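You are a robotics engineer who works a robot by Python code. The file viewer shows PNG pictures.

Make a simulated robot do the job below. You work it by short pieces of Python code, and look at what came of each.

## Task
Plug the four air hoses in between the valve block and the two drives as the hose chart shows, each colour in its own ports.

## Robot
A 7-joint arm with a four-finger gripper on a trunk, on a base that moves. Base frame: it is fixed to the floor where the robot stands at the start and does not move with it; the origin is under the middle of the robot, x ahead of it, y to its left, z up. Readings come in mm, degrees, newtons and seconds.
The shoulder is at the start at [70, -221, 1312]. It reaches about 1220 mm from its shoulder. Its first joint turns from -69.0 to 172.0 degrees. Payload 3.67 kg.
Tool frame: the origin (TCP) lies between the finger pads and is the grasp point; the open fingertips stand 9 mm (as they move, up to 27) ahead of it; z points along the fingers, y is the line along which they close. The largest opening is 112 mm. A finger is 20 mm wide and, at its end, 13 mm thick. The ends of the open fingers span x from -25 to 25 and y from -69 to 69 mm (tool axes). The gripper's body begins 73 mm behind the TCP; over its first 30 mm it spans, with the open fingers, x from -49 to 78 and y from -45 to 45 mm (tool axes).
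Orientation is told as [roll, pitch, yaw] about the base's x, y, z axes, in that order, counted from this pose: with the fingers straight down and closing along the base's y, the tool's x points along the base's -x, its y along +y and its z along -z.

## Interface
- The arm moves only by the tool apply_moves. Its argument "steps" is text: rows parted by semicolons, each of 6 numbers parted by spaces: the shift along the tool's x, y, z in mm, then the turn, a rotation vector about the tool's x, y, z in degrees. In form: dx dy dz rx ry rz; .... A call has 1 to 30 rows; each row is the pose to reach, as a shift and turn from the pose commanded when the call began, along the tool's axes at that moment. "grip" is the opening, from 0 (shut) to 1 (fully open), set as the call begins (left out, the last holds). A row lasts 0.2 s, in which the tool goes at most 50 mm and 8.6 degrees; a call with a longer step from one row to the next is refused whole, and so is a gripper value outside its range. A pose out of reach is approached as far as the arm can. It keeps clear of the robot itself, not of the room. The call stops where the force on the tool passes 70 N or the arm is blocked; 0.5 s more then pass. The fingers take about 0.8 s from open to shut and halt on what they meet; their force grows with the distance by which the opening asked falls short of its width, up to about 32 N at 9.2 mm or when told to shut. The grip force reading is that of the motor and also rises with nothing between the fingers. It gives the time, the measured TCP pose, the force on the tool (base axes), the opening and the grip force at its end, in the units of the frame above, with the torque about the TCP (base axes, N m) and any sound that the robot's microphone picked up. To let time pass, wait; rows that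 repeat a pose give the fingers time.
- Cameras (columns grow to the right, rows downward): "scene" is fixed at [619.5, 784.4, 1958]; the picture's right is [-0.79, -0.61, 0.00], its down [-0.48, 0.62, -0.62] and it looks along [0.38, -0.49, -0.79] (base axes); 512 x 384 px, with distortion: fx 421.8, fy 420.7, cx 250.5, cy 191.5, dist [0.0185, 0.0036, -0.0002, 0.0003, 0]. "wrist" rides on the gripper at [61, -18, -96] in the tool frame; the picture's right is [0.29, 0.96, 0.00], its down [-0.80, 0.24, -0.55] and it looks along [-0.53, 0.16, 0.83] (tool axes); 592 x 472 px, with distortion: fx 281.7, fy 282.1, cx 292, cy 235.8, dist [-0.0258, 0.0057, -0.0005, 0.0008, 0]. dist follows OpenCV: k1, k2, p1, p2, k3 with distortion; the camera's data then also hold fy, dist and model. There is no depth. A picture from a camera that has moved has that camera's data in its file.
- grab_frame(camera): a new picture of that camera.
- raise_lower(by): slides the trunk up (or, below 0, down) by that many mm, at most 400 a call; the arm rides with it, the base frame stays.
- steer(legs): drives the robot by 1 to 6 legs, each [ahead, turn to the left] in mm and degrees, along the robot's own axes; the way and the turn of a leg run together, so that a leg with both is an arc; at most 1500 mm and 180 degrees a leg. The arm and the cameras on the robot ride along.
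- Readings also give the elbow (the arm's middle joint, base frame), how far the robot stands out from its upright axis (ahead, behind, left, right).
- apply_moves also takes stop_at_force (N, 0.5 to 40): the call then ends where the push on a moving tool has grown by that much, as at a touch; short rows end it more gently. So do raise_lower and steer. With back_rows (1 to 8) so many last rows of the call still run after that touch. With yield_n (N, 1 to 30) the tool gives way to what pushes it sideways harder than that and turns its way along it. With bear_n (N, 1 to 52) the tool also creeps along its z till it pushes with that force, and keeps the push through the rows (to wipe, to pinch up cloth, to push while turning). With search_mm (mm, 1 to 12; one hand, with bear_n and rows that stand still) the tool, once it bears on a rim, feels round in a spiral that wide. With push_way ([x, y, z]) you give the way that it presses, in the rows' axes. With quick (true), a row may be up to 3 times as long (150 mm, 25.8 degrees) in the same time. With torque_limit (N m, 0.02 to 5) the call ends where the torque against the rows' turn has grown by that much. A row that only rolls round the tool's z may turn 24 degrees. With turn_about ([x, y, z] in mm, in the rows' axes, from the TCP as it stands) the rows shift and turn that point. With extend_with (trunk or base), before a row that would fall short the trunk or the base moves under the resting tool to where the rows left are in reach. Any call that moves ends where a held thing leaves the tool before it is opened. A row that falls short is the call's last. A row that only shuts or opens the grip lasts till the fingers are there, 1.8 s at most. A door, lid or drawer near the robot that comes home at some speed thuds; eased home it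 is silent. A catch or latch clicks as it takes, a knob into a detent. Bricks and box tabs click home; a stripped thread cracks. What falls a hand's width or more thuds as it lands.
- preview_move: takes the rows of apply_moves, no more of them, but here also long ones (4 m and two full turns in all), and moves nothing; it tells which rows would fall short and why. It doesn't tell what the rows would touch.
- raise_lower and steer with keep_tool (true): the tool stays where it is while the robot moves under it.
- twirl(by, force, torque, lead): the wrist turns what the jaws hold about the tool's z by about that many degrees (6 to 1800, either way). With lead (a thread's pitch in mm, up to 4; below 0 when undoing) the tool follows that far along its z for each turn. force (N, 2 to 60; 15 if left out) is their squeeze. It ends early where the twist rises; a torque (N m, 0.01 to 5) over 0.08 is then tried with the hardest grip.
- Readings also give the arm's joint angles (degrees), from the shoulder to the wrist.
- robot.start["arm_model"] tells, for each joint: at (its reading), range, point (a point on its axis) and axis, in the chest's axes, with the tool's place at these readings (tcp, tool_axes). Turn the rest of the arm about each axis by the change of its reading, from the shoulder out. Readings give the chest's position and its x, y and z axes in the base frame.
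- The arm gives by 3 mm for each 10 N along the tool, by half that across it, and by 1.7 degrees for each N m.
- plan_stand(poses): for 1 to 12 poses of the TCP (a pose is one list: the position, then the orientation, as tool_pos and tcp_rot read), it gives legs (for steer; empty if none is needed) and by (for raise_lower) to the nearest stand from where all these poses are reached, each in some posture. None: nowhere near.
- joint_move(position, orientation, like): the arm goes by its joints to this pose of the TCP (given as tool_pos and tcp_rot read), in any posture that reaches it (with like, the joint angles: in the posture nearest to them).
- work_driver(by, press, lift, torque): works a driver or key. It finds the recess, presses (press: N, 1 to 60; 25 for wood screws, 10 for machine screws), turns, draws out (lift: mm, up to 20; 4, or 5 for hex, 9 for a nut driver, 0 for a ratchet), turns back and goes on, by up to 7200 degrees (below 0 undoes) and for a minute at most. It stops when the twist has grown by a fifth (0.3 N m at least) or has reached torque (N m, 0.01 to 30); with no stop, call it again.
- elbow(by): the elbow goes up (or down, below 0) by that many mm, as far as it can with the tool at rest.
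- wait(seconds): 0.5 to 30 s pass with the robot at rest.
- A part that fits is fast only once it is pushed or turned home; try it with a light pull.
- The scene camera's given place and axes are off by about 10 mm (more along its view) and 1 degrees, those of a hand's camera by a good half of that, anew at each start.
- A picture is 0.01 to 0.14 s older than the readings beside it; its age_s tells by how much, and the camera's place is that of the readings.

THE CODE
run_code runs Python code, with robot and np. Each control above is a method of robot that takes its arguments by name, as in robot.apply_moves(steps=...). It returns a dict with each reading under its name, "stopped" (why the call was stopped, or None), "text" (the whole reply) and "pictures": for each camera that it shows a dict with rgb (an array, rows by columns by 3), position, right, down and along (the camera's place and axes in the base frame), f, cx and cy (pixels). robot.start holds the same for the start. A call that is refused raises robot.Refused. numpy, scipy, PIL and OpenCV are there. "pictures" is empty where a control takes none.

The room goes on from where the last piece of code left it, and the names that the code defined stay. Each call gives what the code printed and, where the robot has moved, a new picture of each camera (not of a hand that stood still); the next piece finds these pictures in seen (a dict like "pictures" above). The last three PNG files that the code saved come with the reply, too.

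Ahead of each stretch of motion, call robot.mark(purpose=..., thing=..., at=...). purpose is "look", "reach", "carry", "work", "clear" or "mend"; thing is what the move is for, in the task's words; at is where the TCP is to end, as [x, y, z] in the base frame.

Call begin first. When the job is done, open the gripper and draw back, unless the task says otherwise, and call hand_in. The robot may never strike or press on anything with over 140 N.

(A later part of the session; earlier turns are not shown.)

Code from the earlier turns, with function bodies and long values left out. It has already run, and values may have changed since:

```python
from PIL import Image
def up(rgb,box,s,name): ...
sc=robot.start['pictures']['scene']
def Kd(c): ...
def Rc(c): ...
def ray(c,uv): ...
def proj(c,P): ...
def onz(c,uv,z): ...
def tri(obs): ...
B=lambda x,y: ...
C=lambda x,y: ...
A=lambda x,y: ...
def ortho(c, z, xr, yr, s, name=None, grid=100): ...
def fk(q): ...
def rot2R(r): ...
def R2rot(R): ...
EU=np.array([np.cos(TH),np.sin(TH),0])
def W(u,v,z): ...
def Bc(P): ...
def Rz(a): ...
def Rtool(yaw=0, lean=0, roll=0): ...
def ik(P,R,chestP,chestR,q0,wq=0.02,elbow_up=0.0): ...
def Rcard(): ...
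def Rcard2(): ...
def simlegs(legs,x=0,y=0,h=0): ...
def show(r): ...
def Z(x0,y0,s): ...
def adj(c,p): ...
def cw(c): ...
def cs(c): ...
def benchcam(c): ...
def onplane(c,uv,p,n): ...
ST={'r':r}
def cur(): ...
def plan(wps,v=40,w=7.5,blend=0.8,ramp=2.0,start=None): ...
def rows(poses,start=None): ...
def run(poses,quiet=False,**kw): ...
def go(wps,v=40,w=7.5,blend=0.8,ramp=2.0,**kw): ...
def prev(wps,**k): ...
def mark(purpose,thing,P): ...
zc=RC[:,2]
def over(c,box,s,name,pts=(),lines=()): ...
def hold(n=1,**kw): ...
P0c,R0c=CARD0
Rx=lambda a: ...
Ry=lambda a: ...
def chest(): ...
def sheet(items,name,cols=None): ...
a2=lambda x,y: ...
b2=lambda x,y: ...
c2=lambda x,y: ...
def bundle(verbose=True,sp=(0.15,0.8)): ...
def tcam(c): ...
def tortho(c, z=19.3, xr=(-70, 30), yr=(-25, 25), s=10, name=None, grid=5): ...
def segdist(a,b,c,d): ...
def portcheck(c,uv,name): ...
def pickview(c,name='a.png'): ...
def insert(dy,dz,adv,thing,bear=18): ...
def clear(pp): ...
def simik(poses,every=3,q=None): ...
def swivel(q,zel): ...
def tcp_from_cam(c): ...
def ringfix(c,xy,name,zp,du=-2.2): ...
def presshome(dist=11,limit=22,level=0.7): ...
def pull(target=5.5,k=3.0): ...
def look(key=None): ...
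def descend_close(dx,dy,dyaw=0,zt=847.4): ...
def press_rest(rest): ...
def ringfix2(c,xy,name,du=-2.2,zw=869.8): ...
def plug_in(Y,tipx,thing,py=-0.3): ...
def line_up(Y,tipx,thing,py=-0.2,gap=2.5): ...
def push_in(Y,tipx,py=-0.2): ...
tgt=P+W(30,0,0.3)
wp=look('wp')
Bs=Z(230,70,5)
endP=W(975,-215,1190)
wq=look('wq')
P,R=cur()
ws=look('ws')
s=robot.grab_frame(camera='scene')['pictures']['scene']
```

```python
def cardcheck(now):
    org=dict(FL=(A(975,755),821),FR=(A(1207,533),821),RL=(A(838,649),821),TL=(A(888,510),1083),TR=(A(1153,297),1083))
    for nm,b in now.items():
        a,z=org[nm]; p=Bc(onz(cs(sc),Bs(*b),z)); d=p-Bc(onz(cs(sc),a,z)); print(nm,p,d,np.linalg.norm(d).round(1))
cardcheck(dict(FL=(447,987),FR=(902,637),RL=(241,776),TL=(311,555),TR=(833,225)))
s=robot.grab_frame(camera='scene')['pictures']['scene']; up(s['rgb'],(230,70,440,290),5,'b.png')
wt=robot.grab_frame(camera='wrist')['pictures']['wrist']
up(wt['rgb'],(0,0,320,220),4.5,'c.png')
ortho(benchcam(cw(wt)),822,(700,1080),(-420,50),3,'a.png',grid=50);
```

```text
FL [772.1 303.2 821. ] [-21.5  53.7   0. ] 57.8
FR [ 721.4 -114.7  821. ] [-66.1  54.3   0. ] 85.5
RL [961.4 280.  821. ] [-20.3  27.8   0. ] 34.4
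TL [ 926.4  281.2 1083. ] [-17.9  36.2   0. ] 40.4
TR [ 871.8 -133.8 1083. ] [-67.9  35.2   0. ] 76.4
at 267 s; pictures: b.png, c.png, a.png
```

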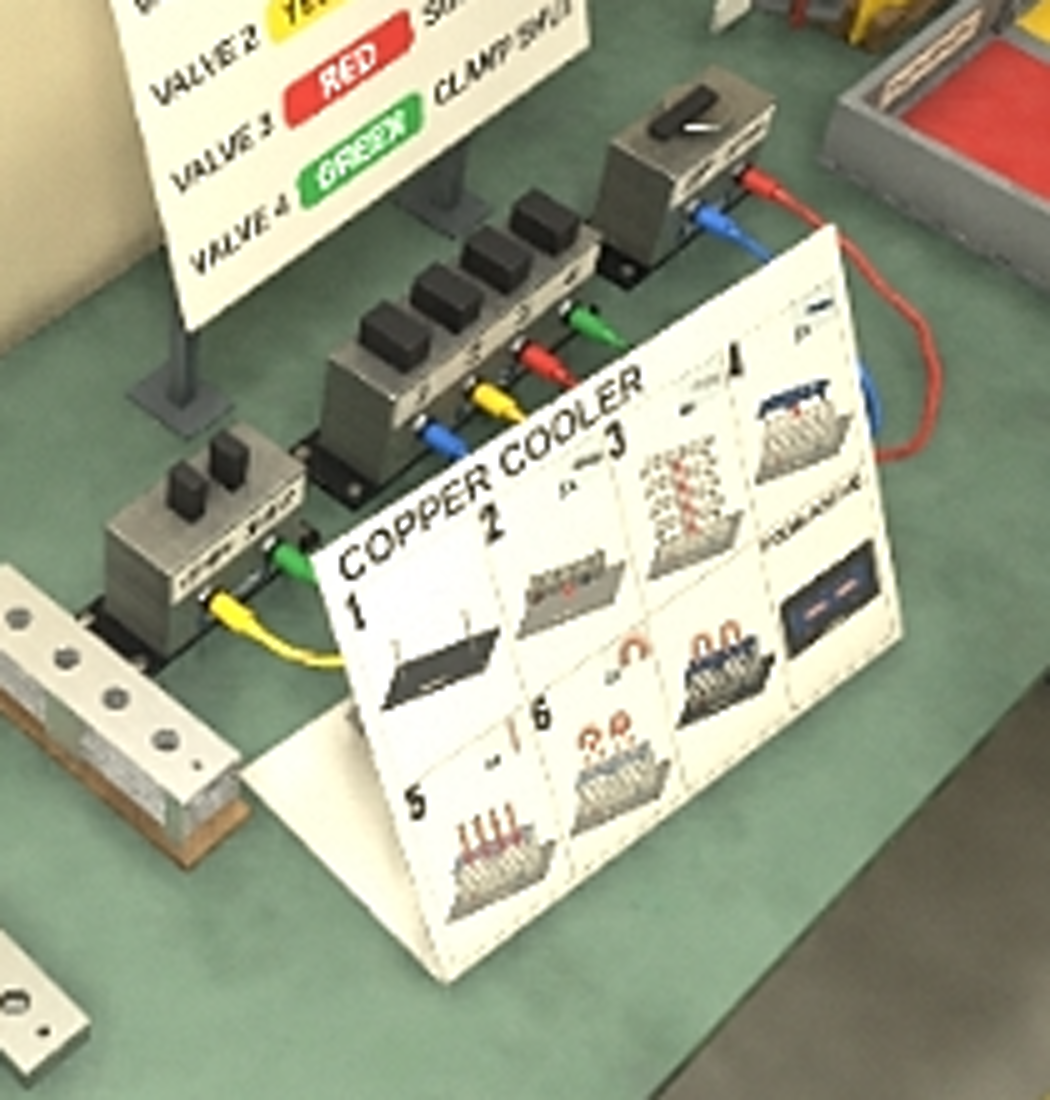

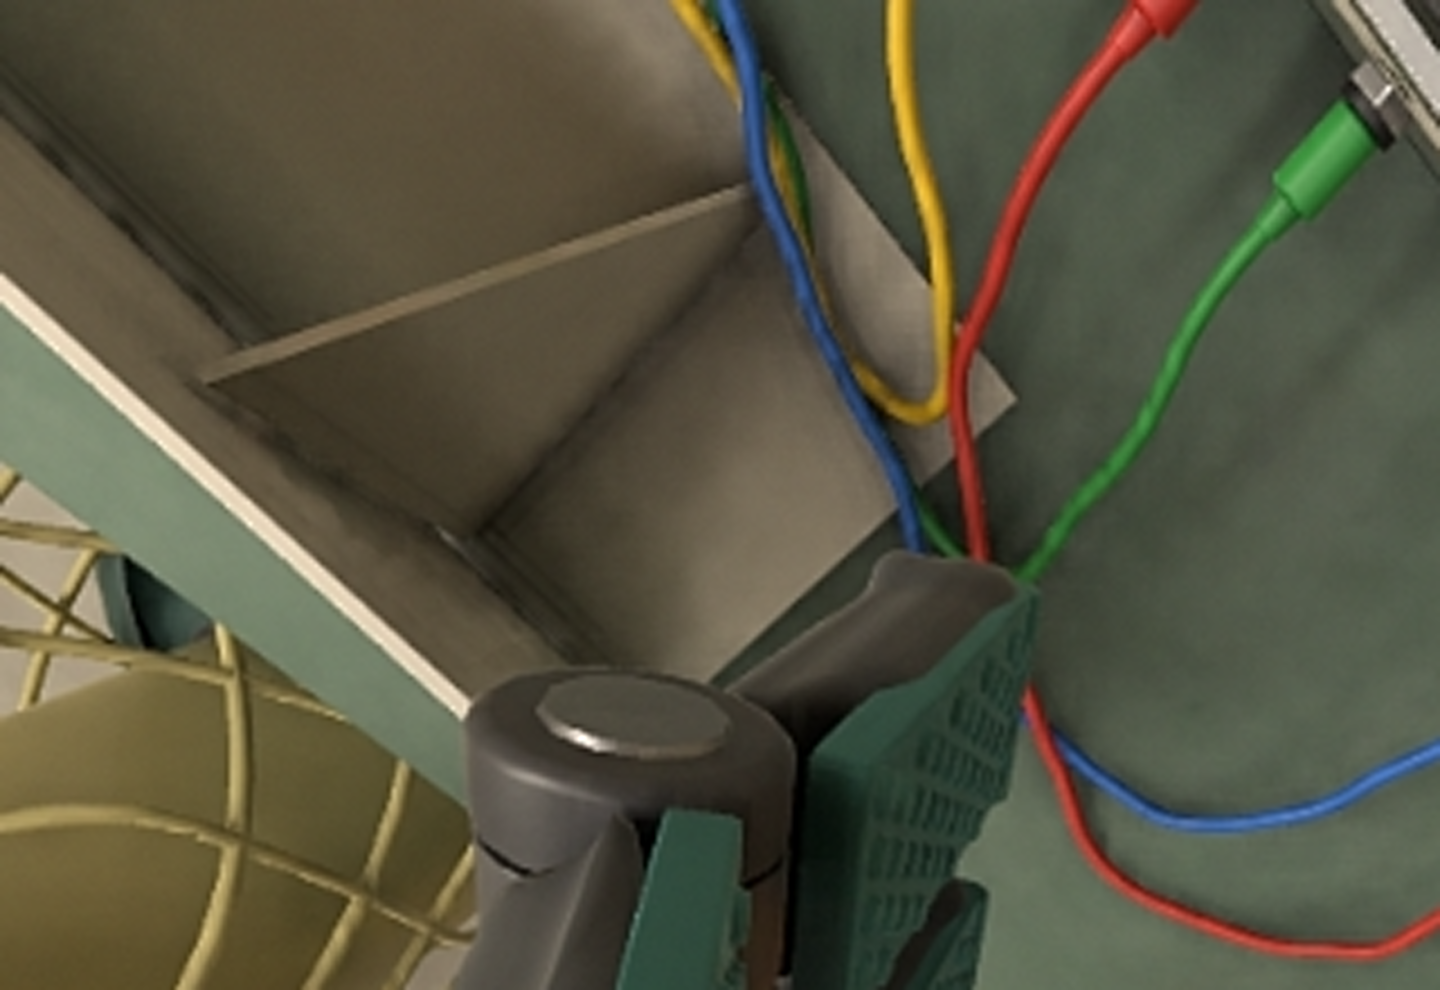

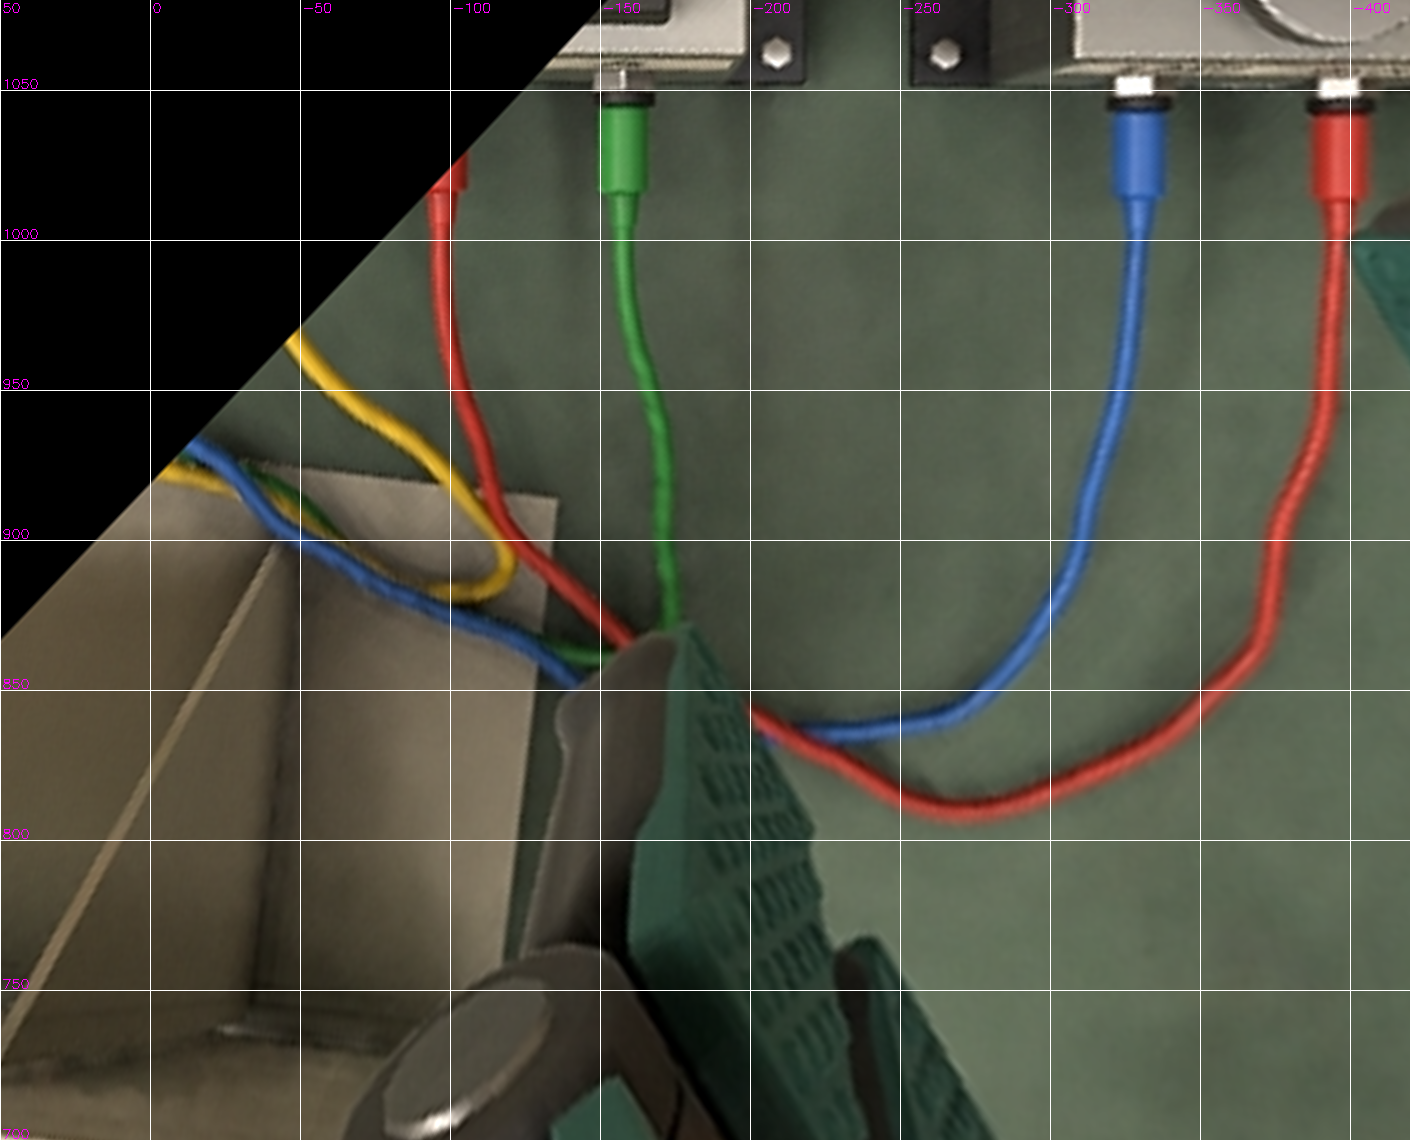

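```python
Rk=Rz(-6.9)@R0c; zk=Rk[:,2]
Gk=W(882.5,-22,1083.5)
mark('mend','card stand, pushed out of place by the hoses',Gk)
wps=[(Gk-zk*90+W(10,-20,10),Rk@Rx(-5)),(Gk-zk*62,Rk)]
prev(wps,v=36,blend=0.6,ramp=2.5)
r=go(wps,v=36,blend=0.6,ramp=2.5,grip=0.4)
wu=look('wu'); Image.fromarray(wu['rgb']).resize((1184,944),Image.BICUBIC).save('a.png')
P,R=cur(); print((Gk-P)@R)
```

```text
12 rows: every row is in reach
stop: None | t 269.4 | B [ 914.5  -27.  1138.8] rot [-30.0, -0.4, -105.1] | F [ 0.9  0.5 -0.9] M [0.02, -0.01, -0.01] | w 45.0 gf 0.1 | q [127.  62.  37. 115. 126.  80. -30.] elbow [ 774.9 -408.4 1519.9] {}
reading [ 914.5  -27.  1138.8] camera [ 915.7  -27.5 1139.2]
[ 1.2 -0.4 64.1]
at 269 s; pictures: scene, wrist, a.png
```

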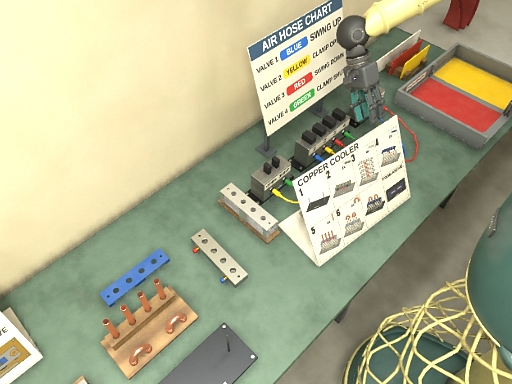

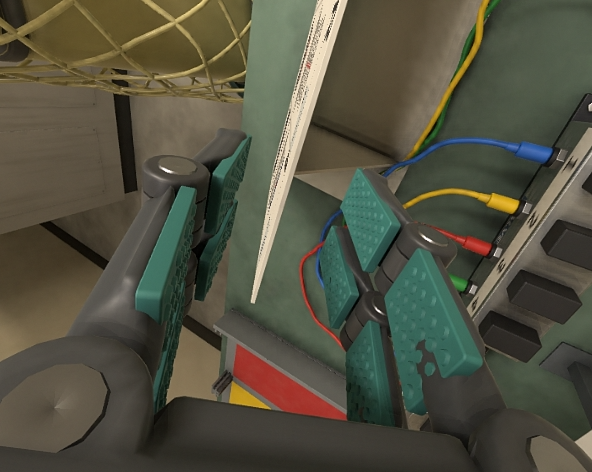

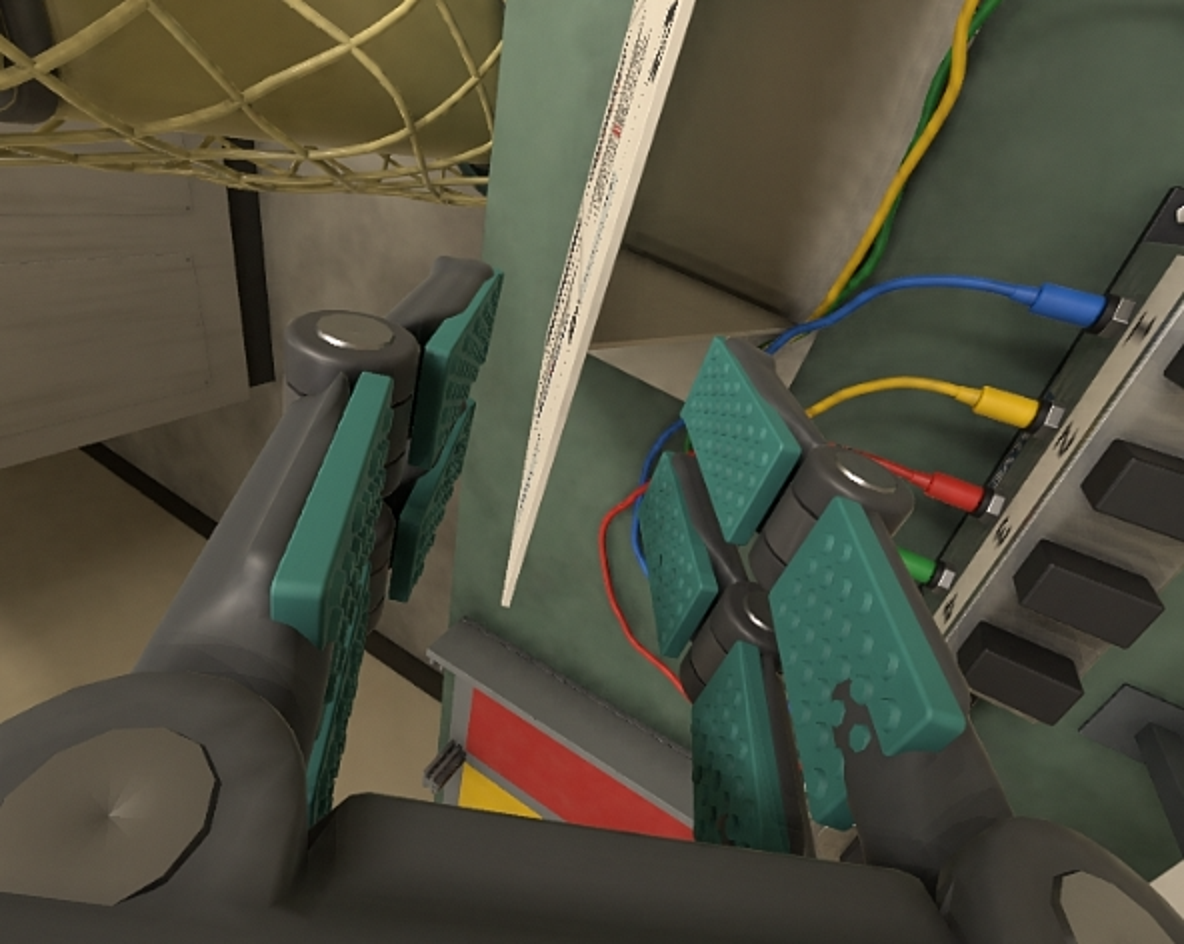

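```python
P,R=cur(); t=tcam(wu)
ys=[]
for uv in [(347,0),(300,160),(255,302)]:
    o,v=ray(t,uv); X=o+v*(63-o[2])/v[2]; ys.append(X[1]); print(X)
dy=np.mean(ys)-2.0
G=P+R[:,1]*dy+R[:,2]*64
r=go([(G-zk*28,R),(G,R)],v=22,grip=0.3)
r=hold(1,grip=0.0); CARD3=cur()
if 1.5<r['width']<5:
    P,R=cur()
    mark('mend','card stand, let the yellow loop out',P+W(-70,0,0))
    r=go([(P+W(-70,0,0.8),R)],v=9,ramp=2)
    wv=look('wv'); Image.fromarray(wv['rgb']).resize((1184,944),Image.BICUBIC).save('a.png')
    s=robot.grab_frame(camera='scene')['pictures']['scene']; up(s['rgb'],(230,70,440,290),5,'b.png')
```

```text
[81.2  1.1 63. ]
[ 9.7  3.  63. ]
[-106.1    3.6   63. ]
stop: None | t 270.7 | B [ 883.4  -23.3 1081.5] rot [-30.0, -0.2, -105.1] | F [-0.1 -0.5 -0.3] M [-0.01, 0.01, 0.01] | w 33.6 gf 0.1 | q [123.  62.  35. 119. 122.  74. -28.] elbow [ 786.9 -405.6 1501. ] {}
stop: None | t 271.5 | B [ 883.3  -23.5 1083.2] rot [-30.0, -0.1, -104.9] | F [-0.1  0.7  0.2] M [0.1, -0.03, 0.09] | w 3.5 gf 28.4 | q [123.  62.  35. 119. 122.  74. -29.] elbow [ 784.9 -407.7 1500.5] {}
stop: None | t 273.8 | B [ 813.   -24.  1082.6] rot [-29.9, -0.1, -105.2] | F [ 1.8 -1.8  1. ] M [0.08, -0.06, -0.06] | w 3.5 gf 29.2 | q [126.  66.  32. 128. 118.  72. -22.] elbow [ 757.8 -432.3 1492.4] {}
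reading [ 813.   -24.  1082.6] camera [ 813.2  -22.8 1081.4]
at 274 s; pictures: scene, wrist, a.png, b.png
```

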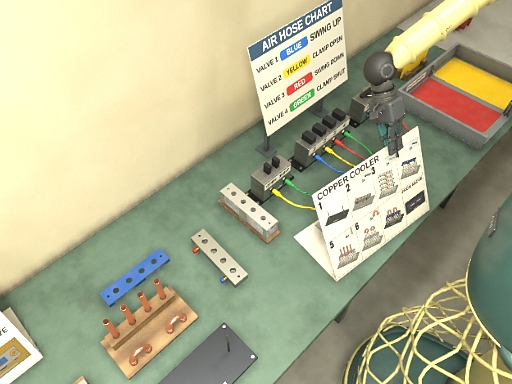

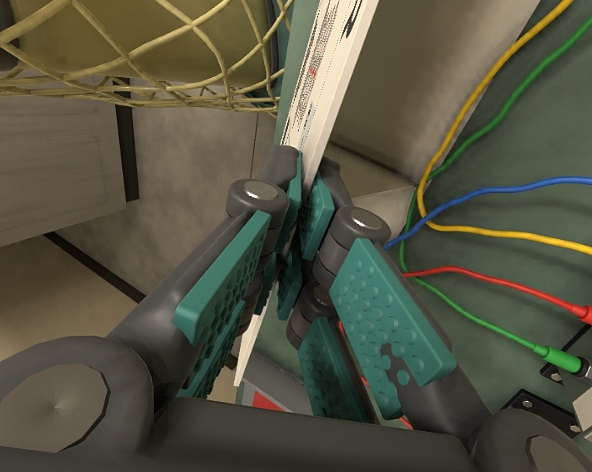

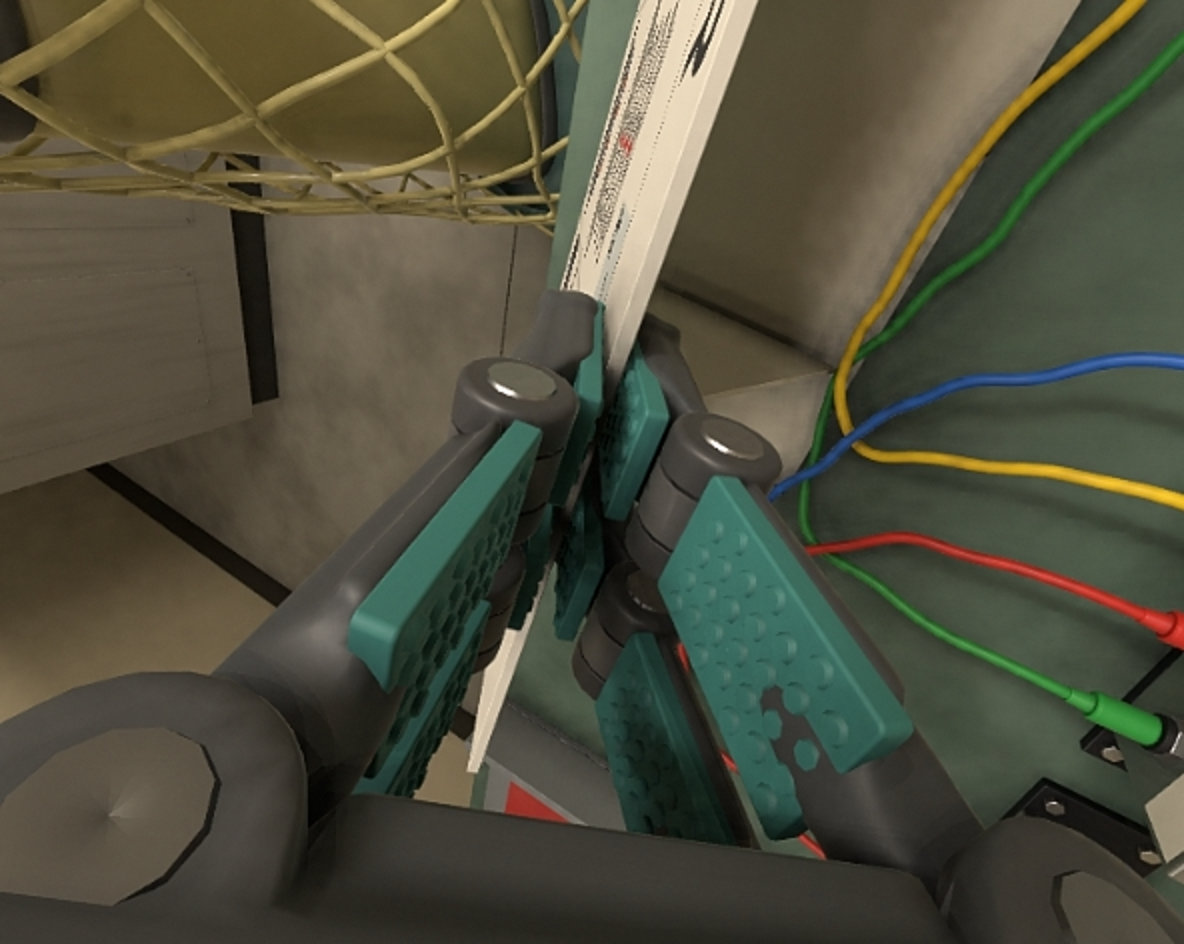

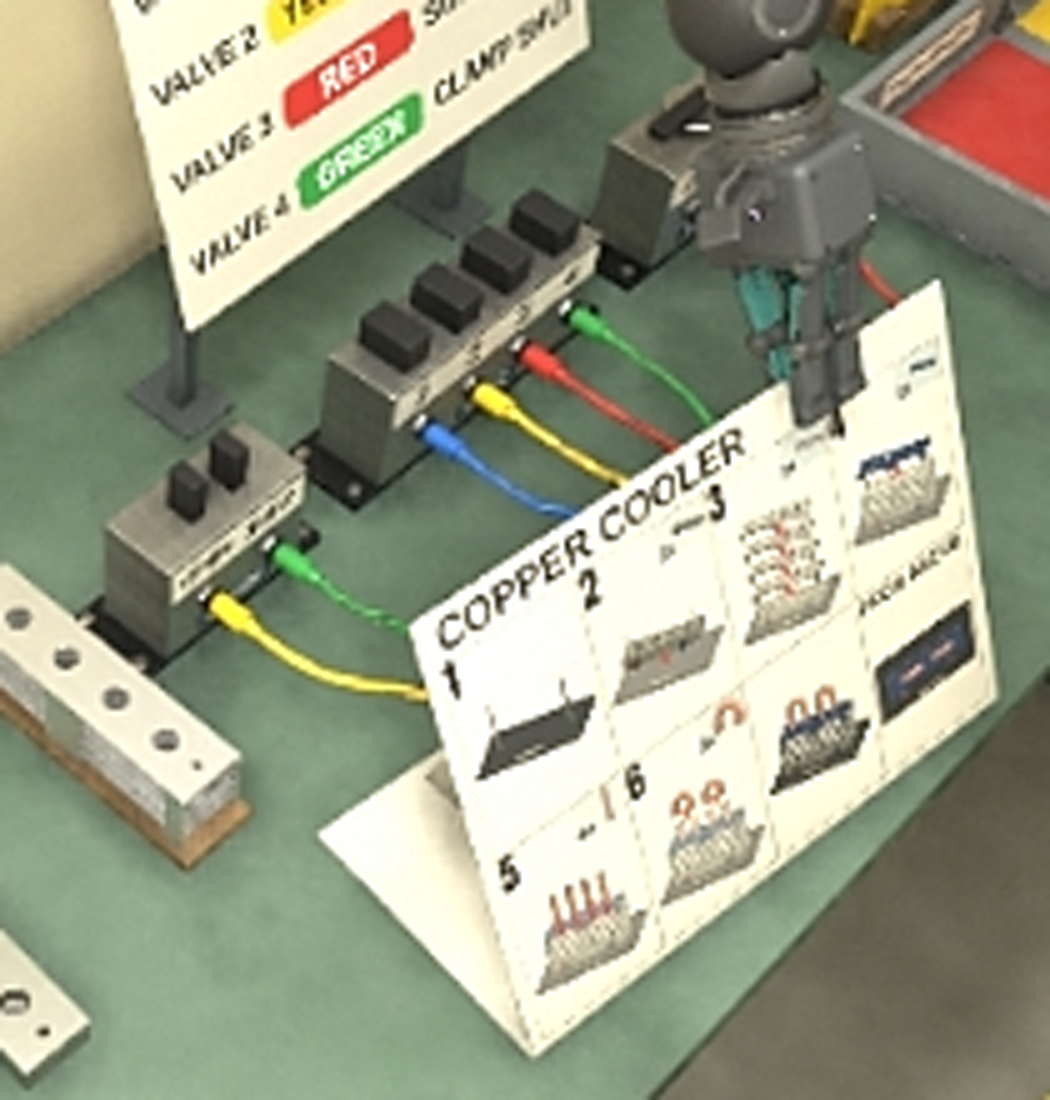

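```python
ortho(benchcam(cw(wv)),828,(740,1060),(-200,120),4,'a.png',grid=20)
up(wv['rgb'],(370,90,520,300),6,'b.png')
```

```text
at 274 s; pictures: a.png, b.png
```

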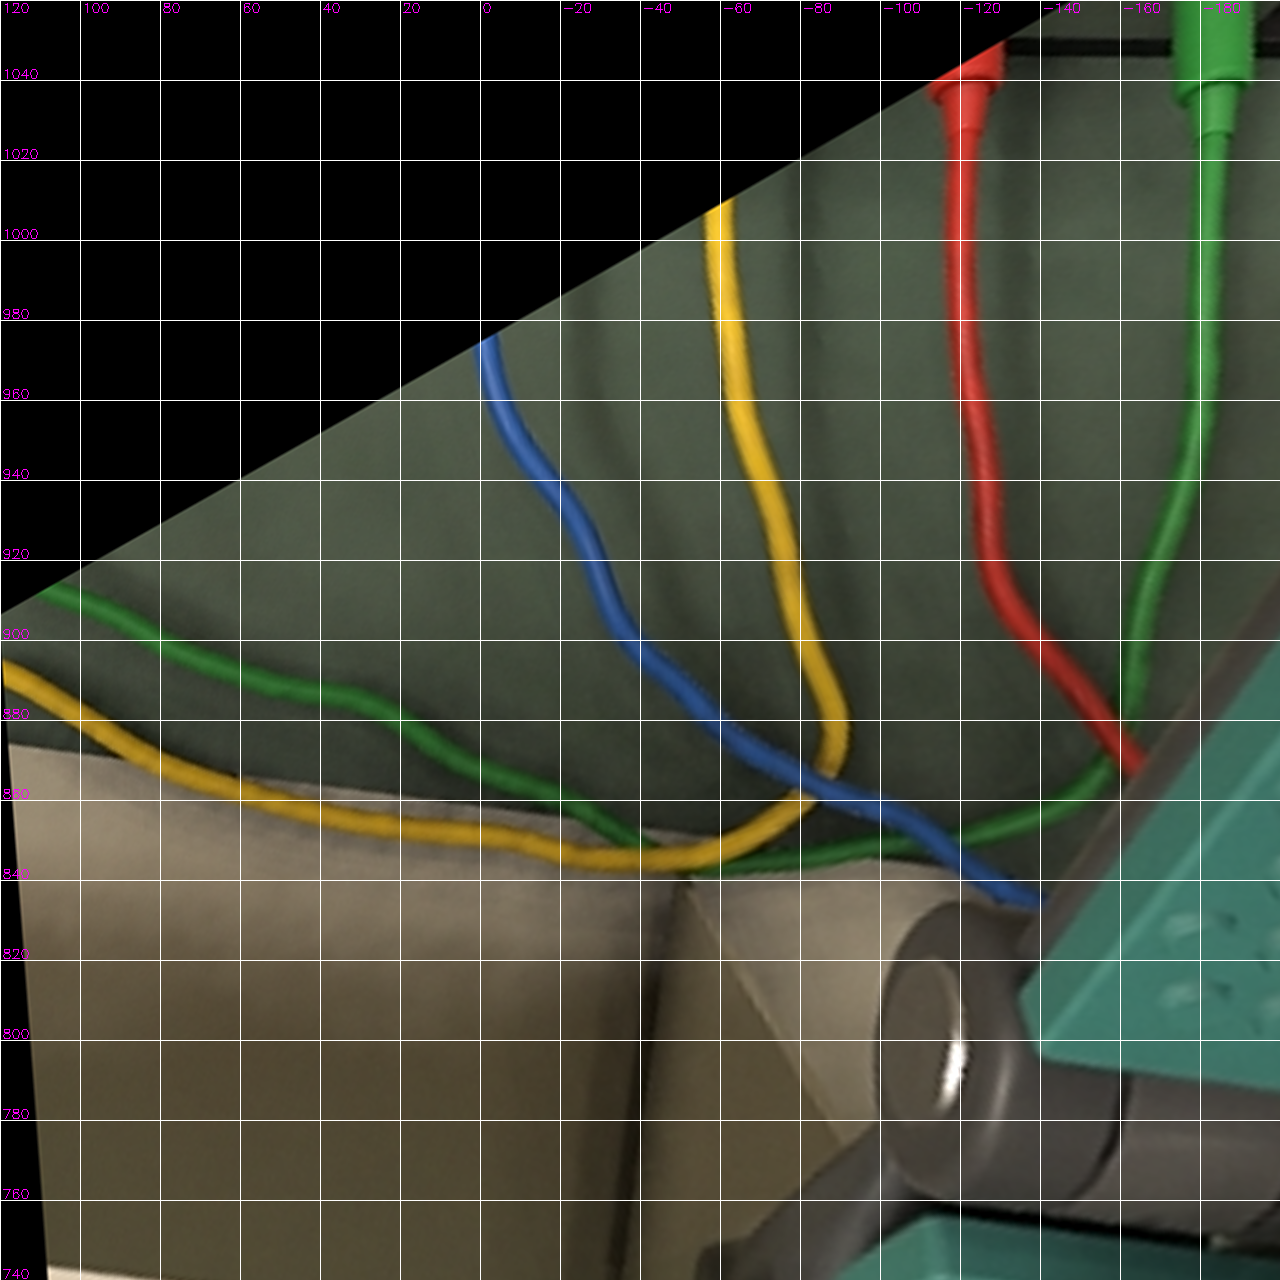

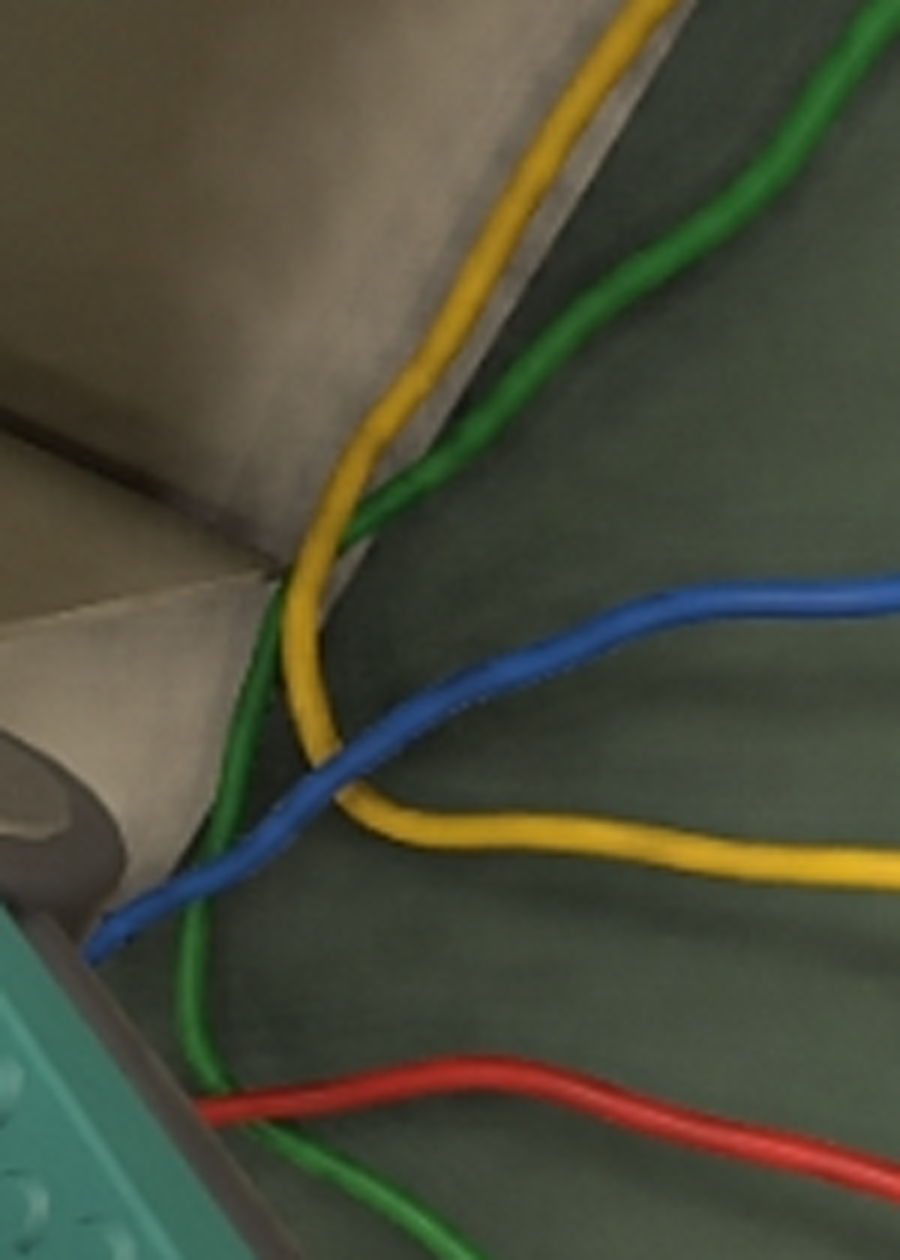

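```python
P,R=cur(); z=Bc(P)[2]
mark('mend','card stand, back to its place',W(906,-69,1083))
r=go([(W(809,-40,z+0.5),R),(W(810,-78,z+0.5),R),(W(850,-77,z+0.5),Rz(2)@R)],v=8,blend=0.7,ramp=2)
ww=look('ww'); Image.fromarray(ww['rgb']).resize((1184,944),Image.BICUBIC).save('b.png')
ortho(benchcam(cw(ww)),828,(740,1060),(-230,90),4,'a.png',grid=20);
```

```text
stop: None | t 277.0 | B [ 850.1  -76.3 1083.1] rot [-30.3, -0.2, -103.0] | F [-2.6 -1.1  4.3] M [0.25, 0.12, -0.03] | w 3.5 gf 29.0 | q [129.  70.  30. 123. 117.  78. -31.] elbow [ 733.  -455.6 1481.8] {}
reading [ 850.1  -76.3 1083.1] camera [ 849.8  -76.2 1083.7]
at 277 s; pictures: scene, wrist, b.png, a.png
```

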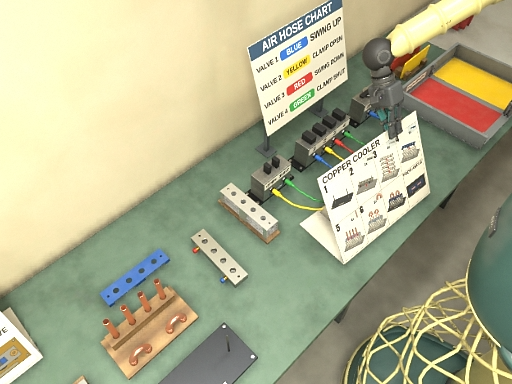

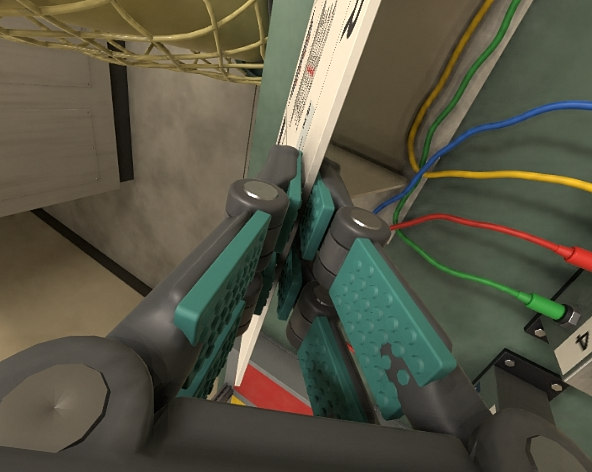

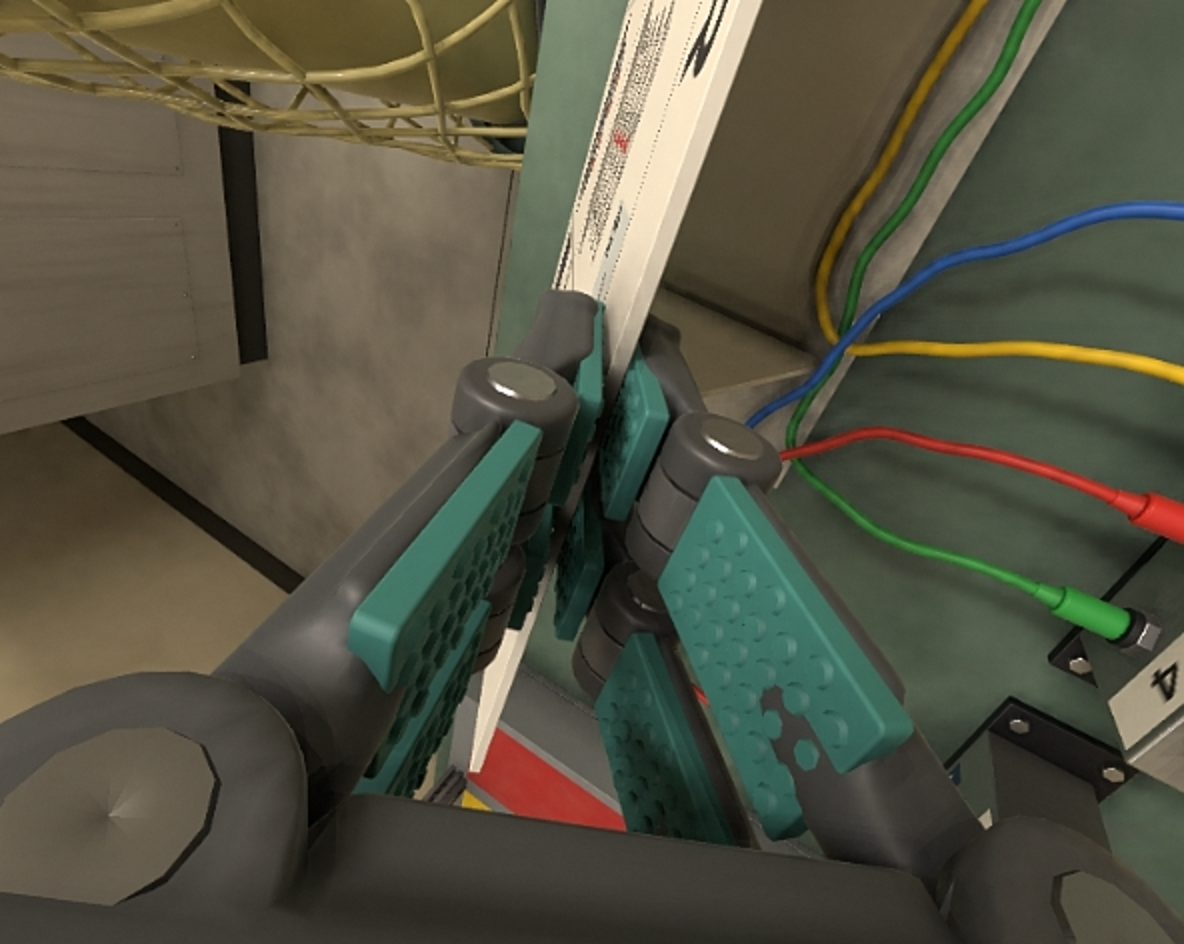

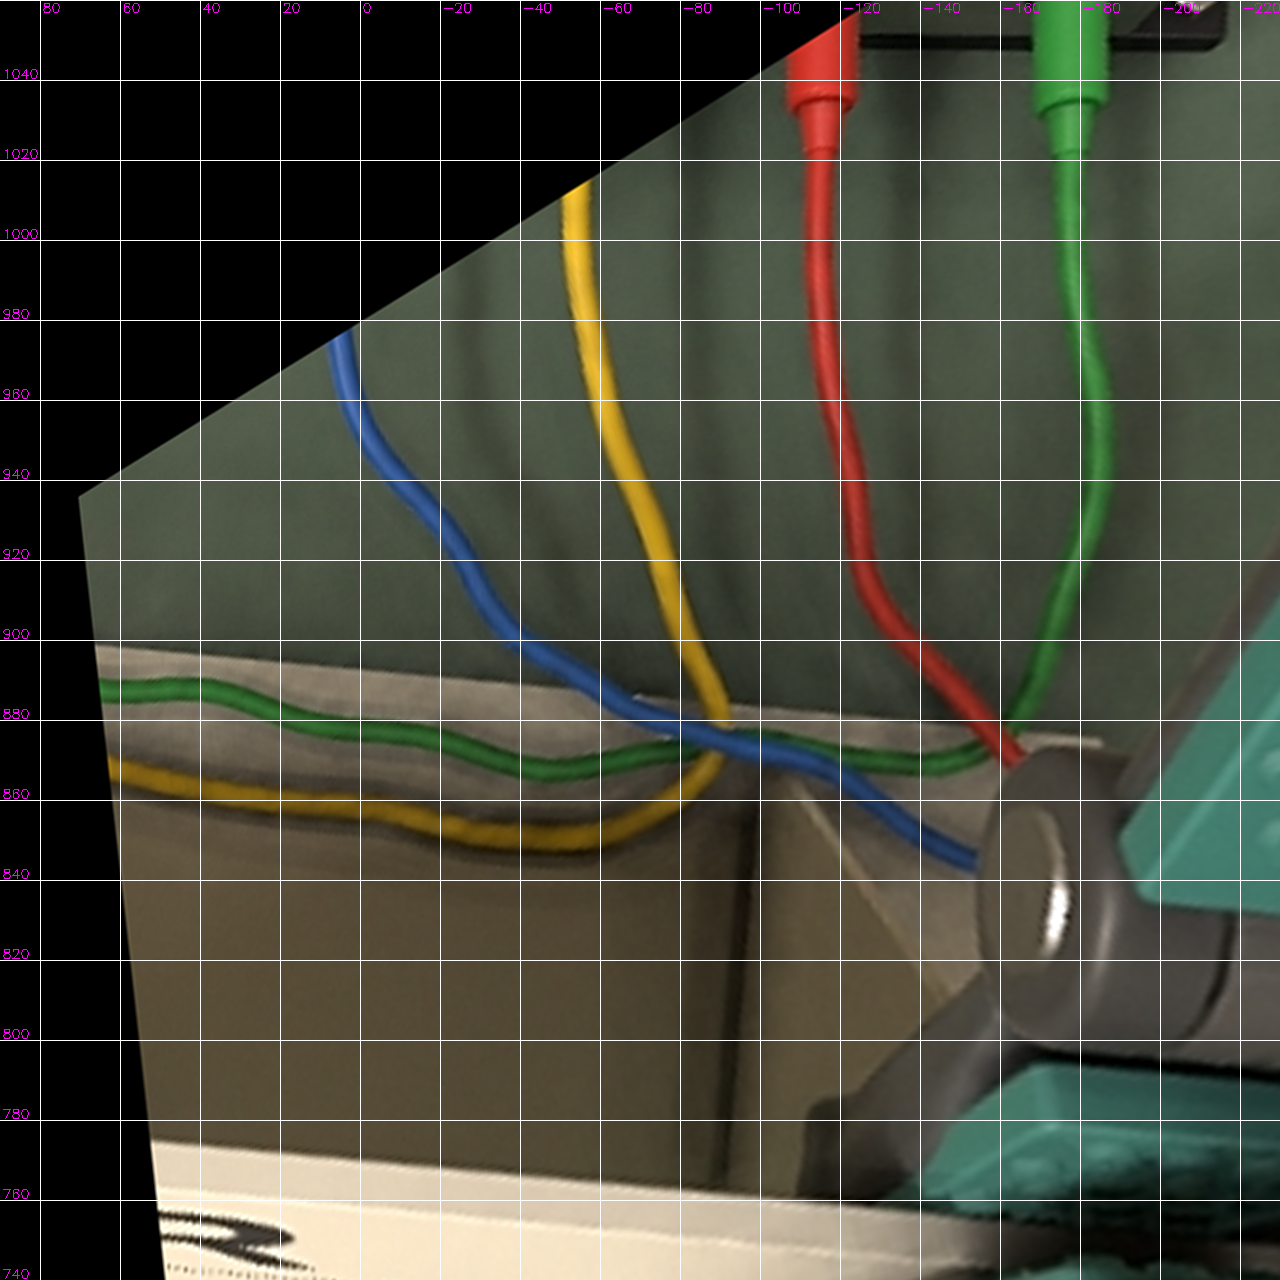

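```python
print(ST['r']['text'])
P,R=cur(); print(Bc(P),R,R0c)
s=robot.grab_frame(camera='scene')['pictures']['scene']
up(s['rgb'],(230,70,440,290),5,'b.png')
w=robot.grab_frame(camera='wrist')['pictures']['wrist']
from PIL import Image
Image.fromarray(w['rgb']).resize((1184,944),Image.LANCZOS).save('a.png')
```

```text
time: 277.0
tool_pos: [832.2, -189.5, 1083.1]
tcp_rot: [-30.3, -0.2, -103.0]
ft_force: [-2.7, -0.7, 4.3]
moment: [0.25, 0.12, -0.03]
width: 3.5
grip_force: 29.0
joint angles: [129.1, 69.9, 30.5, 122.8, 117.4, 78.5, -30.6]
elbow: [665.3, -549.7, 1481.8]
joints allow a turn about the tool's z of: [240.0, -140.0]
trunk travel left (down, up): [-827.0, 13.0]
robot x, y, heading: [316.8, 104.3, 9.3]
stands out: [637.0, 280.0, 300.0, 800.0]
chest position: [315.3, 103.1, 1380.8]
chest axes: [[0.9872, 0.1597, 0.0], [-0.1597, 0.9872, 0.0005], [0.0001, -0.0005, 1.0]]
[ 850.1  -76.3 1083.1] [[ 0.2  0.8 -0.5]
 [ 1.  -0.2  0.1]
 [-0.  -0.5 -0.9]] [[ 0.1  0.9 -0.5]
 [ 1.  -0.1  0.1]
 [-0.  -0.5 -0.9]]
at 277 s; pictures: b.png, a.png
```

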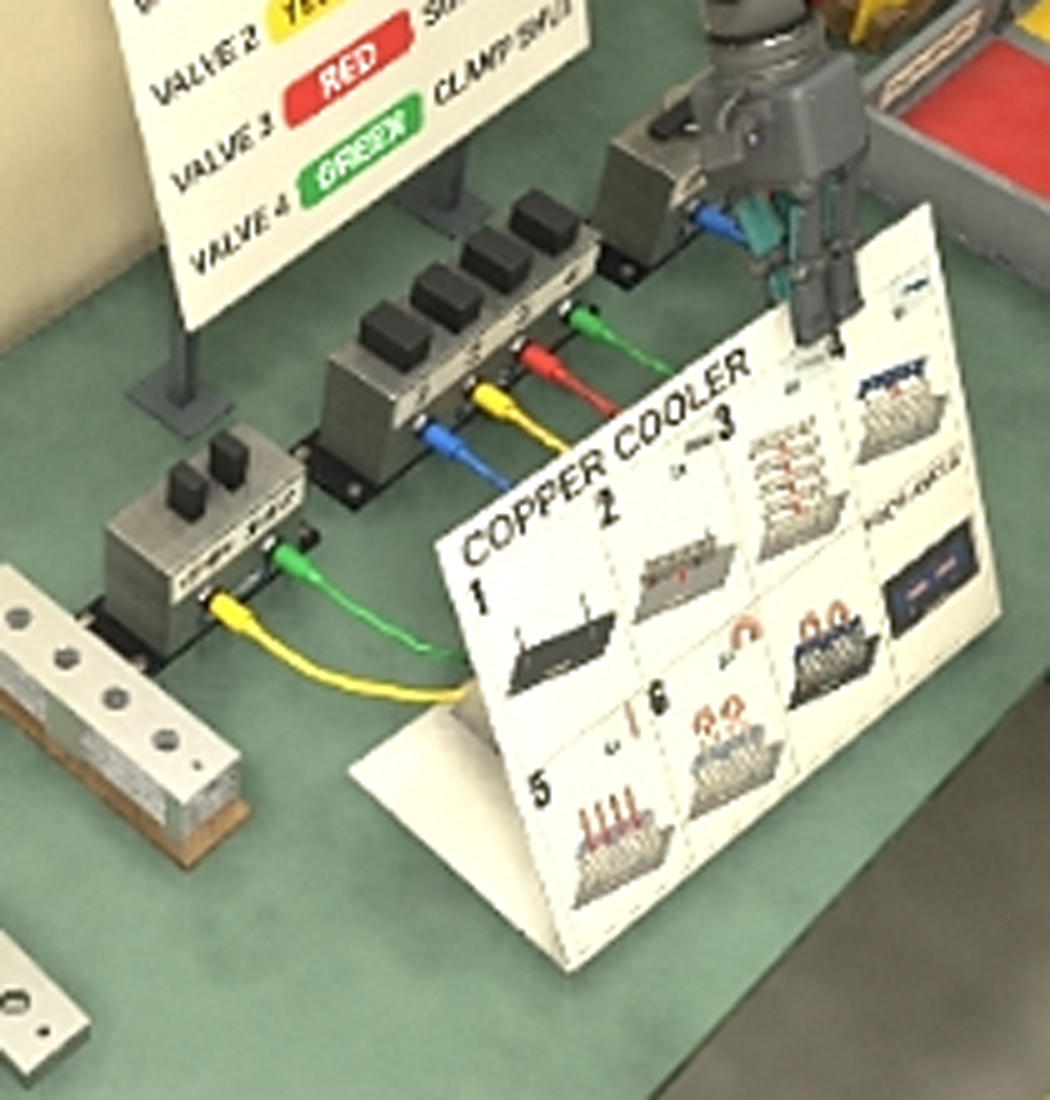

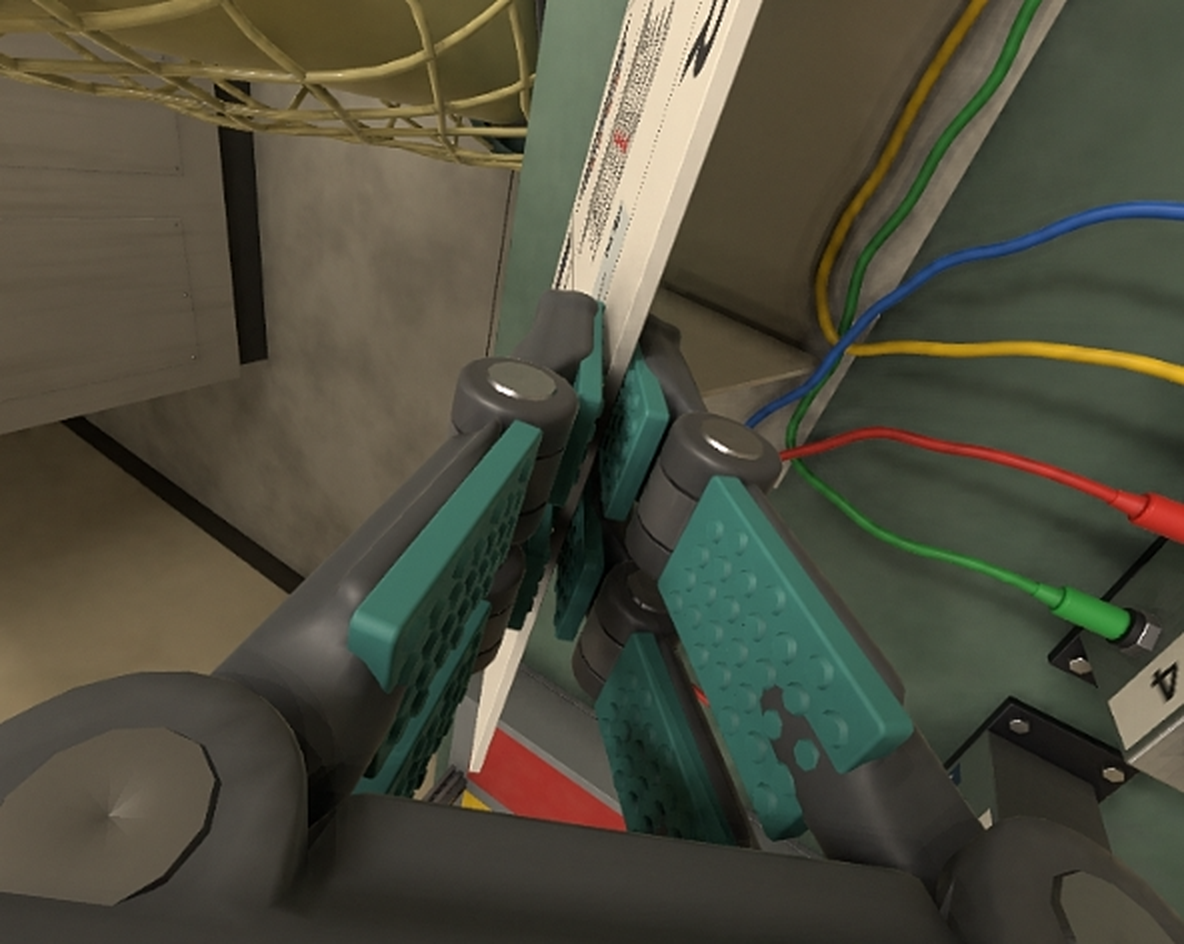

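```python
P,R=cur()
Rm=Rz(3)@R
print(np.round(Rm,3),np.round(R0c,3))
mark('carry','card stand (back to its place)',W(906,-73,1083.5))
r=go([(W(860,-76.5,1084.8),Rz(1)@R),(W(884,-76,1084.8),Rm)],v=8,stop_at_force=10)
print(r['text'])
c=look('k9')
Image.fromarray(c['rgb']).resize((1184,944),Image.LANCZOS).save('a.png')
s=robot.grab_frame(camera='scene')['pictures']['scene']
up(s['rgb'],(230,70,440,290),5,'b.png')
```

```text
[[ 0.2  0.8 -0.5]
 [ 1.  -0.2  0.1]
 [-0.  -0.5 -0.9]] [[ 0.1  0.9 -0.5]
 [ 1.  -0.1  0.1]
 [-0.  -0.5 -0.9]]
stop: None | t 279.1 | B [ 883.1  -78.1 1084.3] rot [-30.2, -0.5, -100.1] | F [-1.  -1.3 -1.4] M [0.03, 0.25, 0.09] | w 3.5 gf 29.0 | q [127.  66.  32. 118. 119.  79. -35.] elbow [ 756.  -436.  1494.1] {}
time: 279.1
tool_pos: [864.7, -195.7, 1084.3]
tcp_rot: [-30.2, -0.5, -100.1]
ft_force: [-1.2, -1.1, -1.4]
moment: [0.03, 0.25, 0.09]
width: 3.5
grip_force: 29.0
joint angles: [127.2, 66.5, 31.8, 118.4, 118.9, 79.3, -35.4]
elbow: [690.8, -533.4, 1494.1]
joints allow a turn about the tool's z of: [240.0, -140.0]
trunk travel left (down, up): [-827.0, 13.0]
robot x, y, heading: [316.8, 104.3, 9.3]
stands out: [670.0, 280.0, 300.0, 788.0]
chest position: [315.6, 102.7, 1380.7]
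chest axes: [[0.9871, 0.1598, -0.0001], [-0.1598, 0.9871, 0.0008], [0.0003, -0.0008, 1.0]]
reading [ 883.1  -78.1 1084.3] camera [ 883.2  -76.  1084.4]
at 279 s; pictures: scene, wrist, a.png, b.png
```

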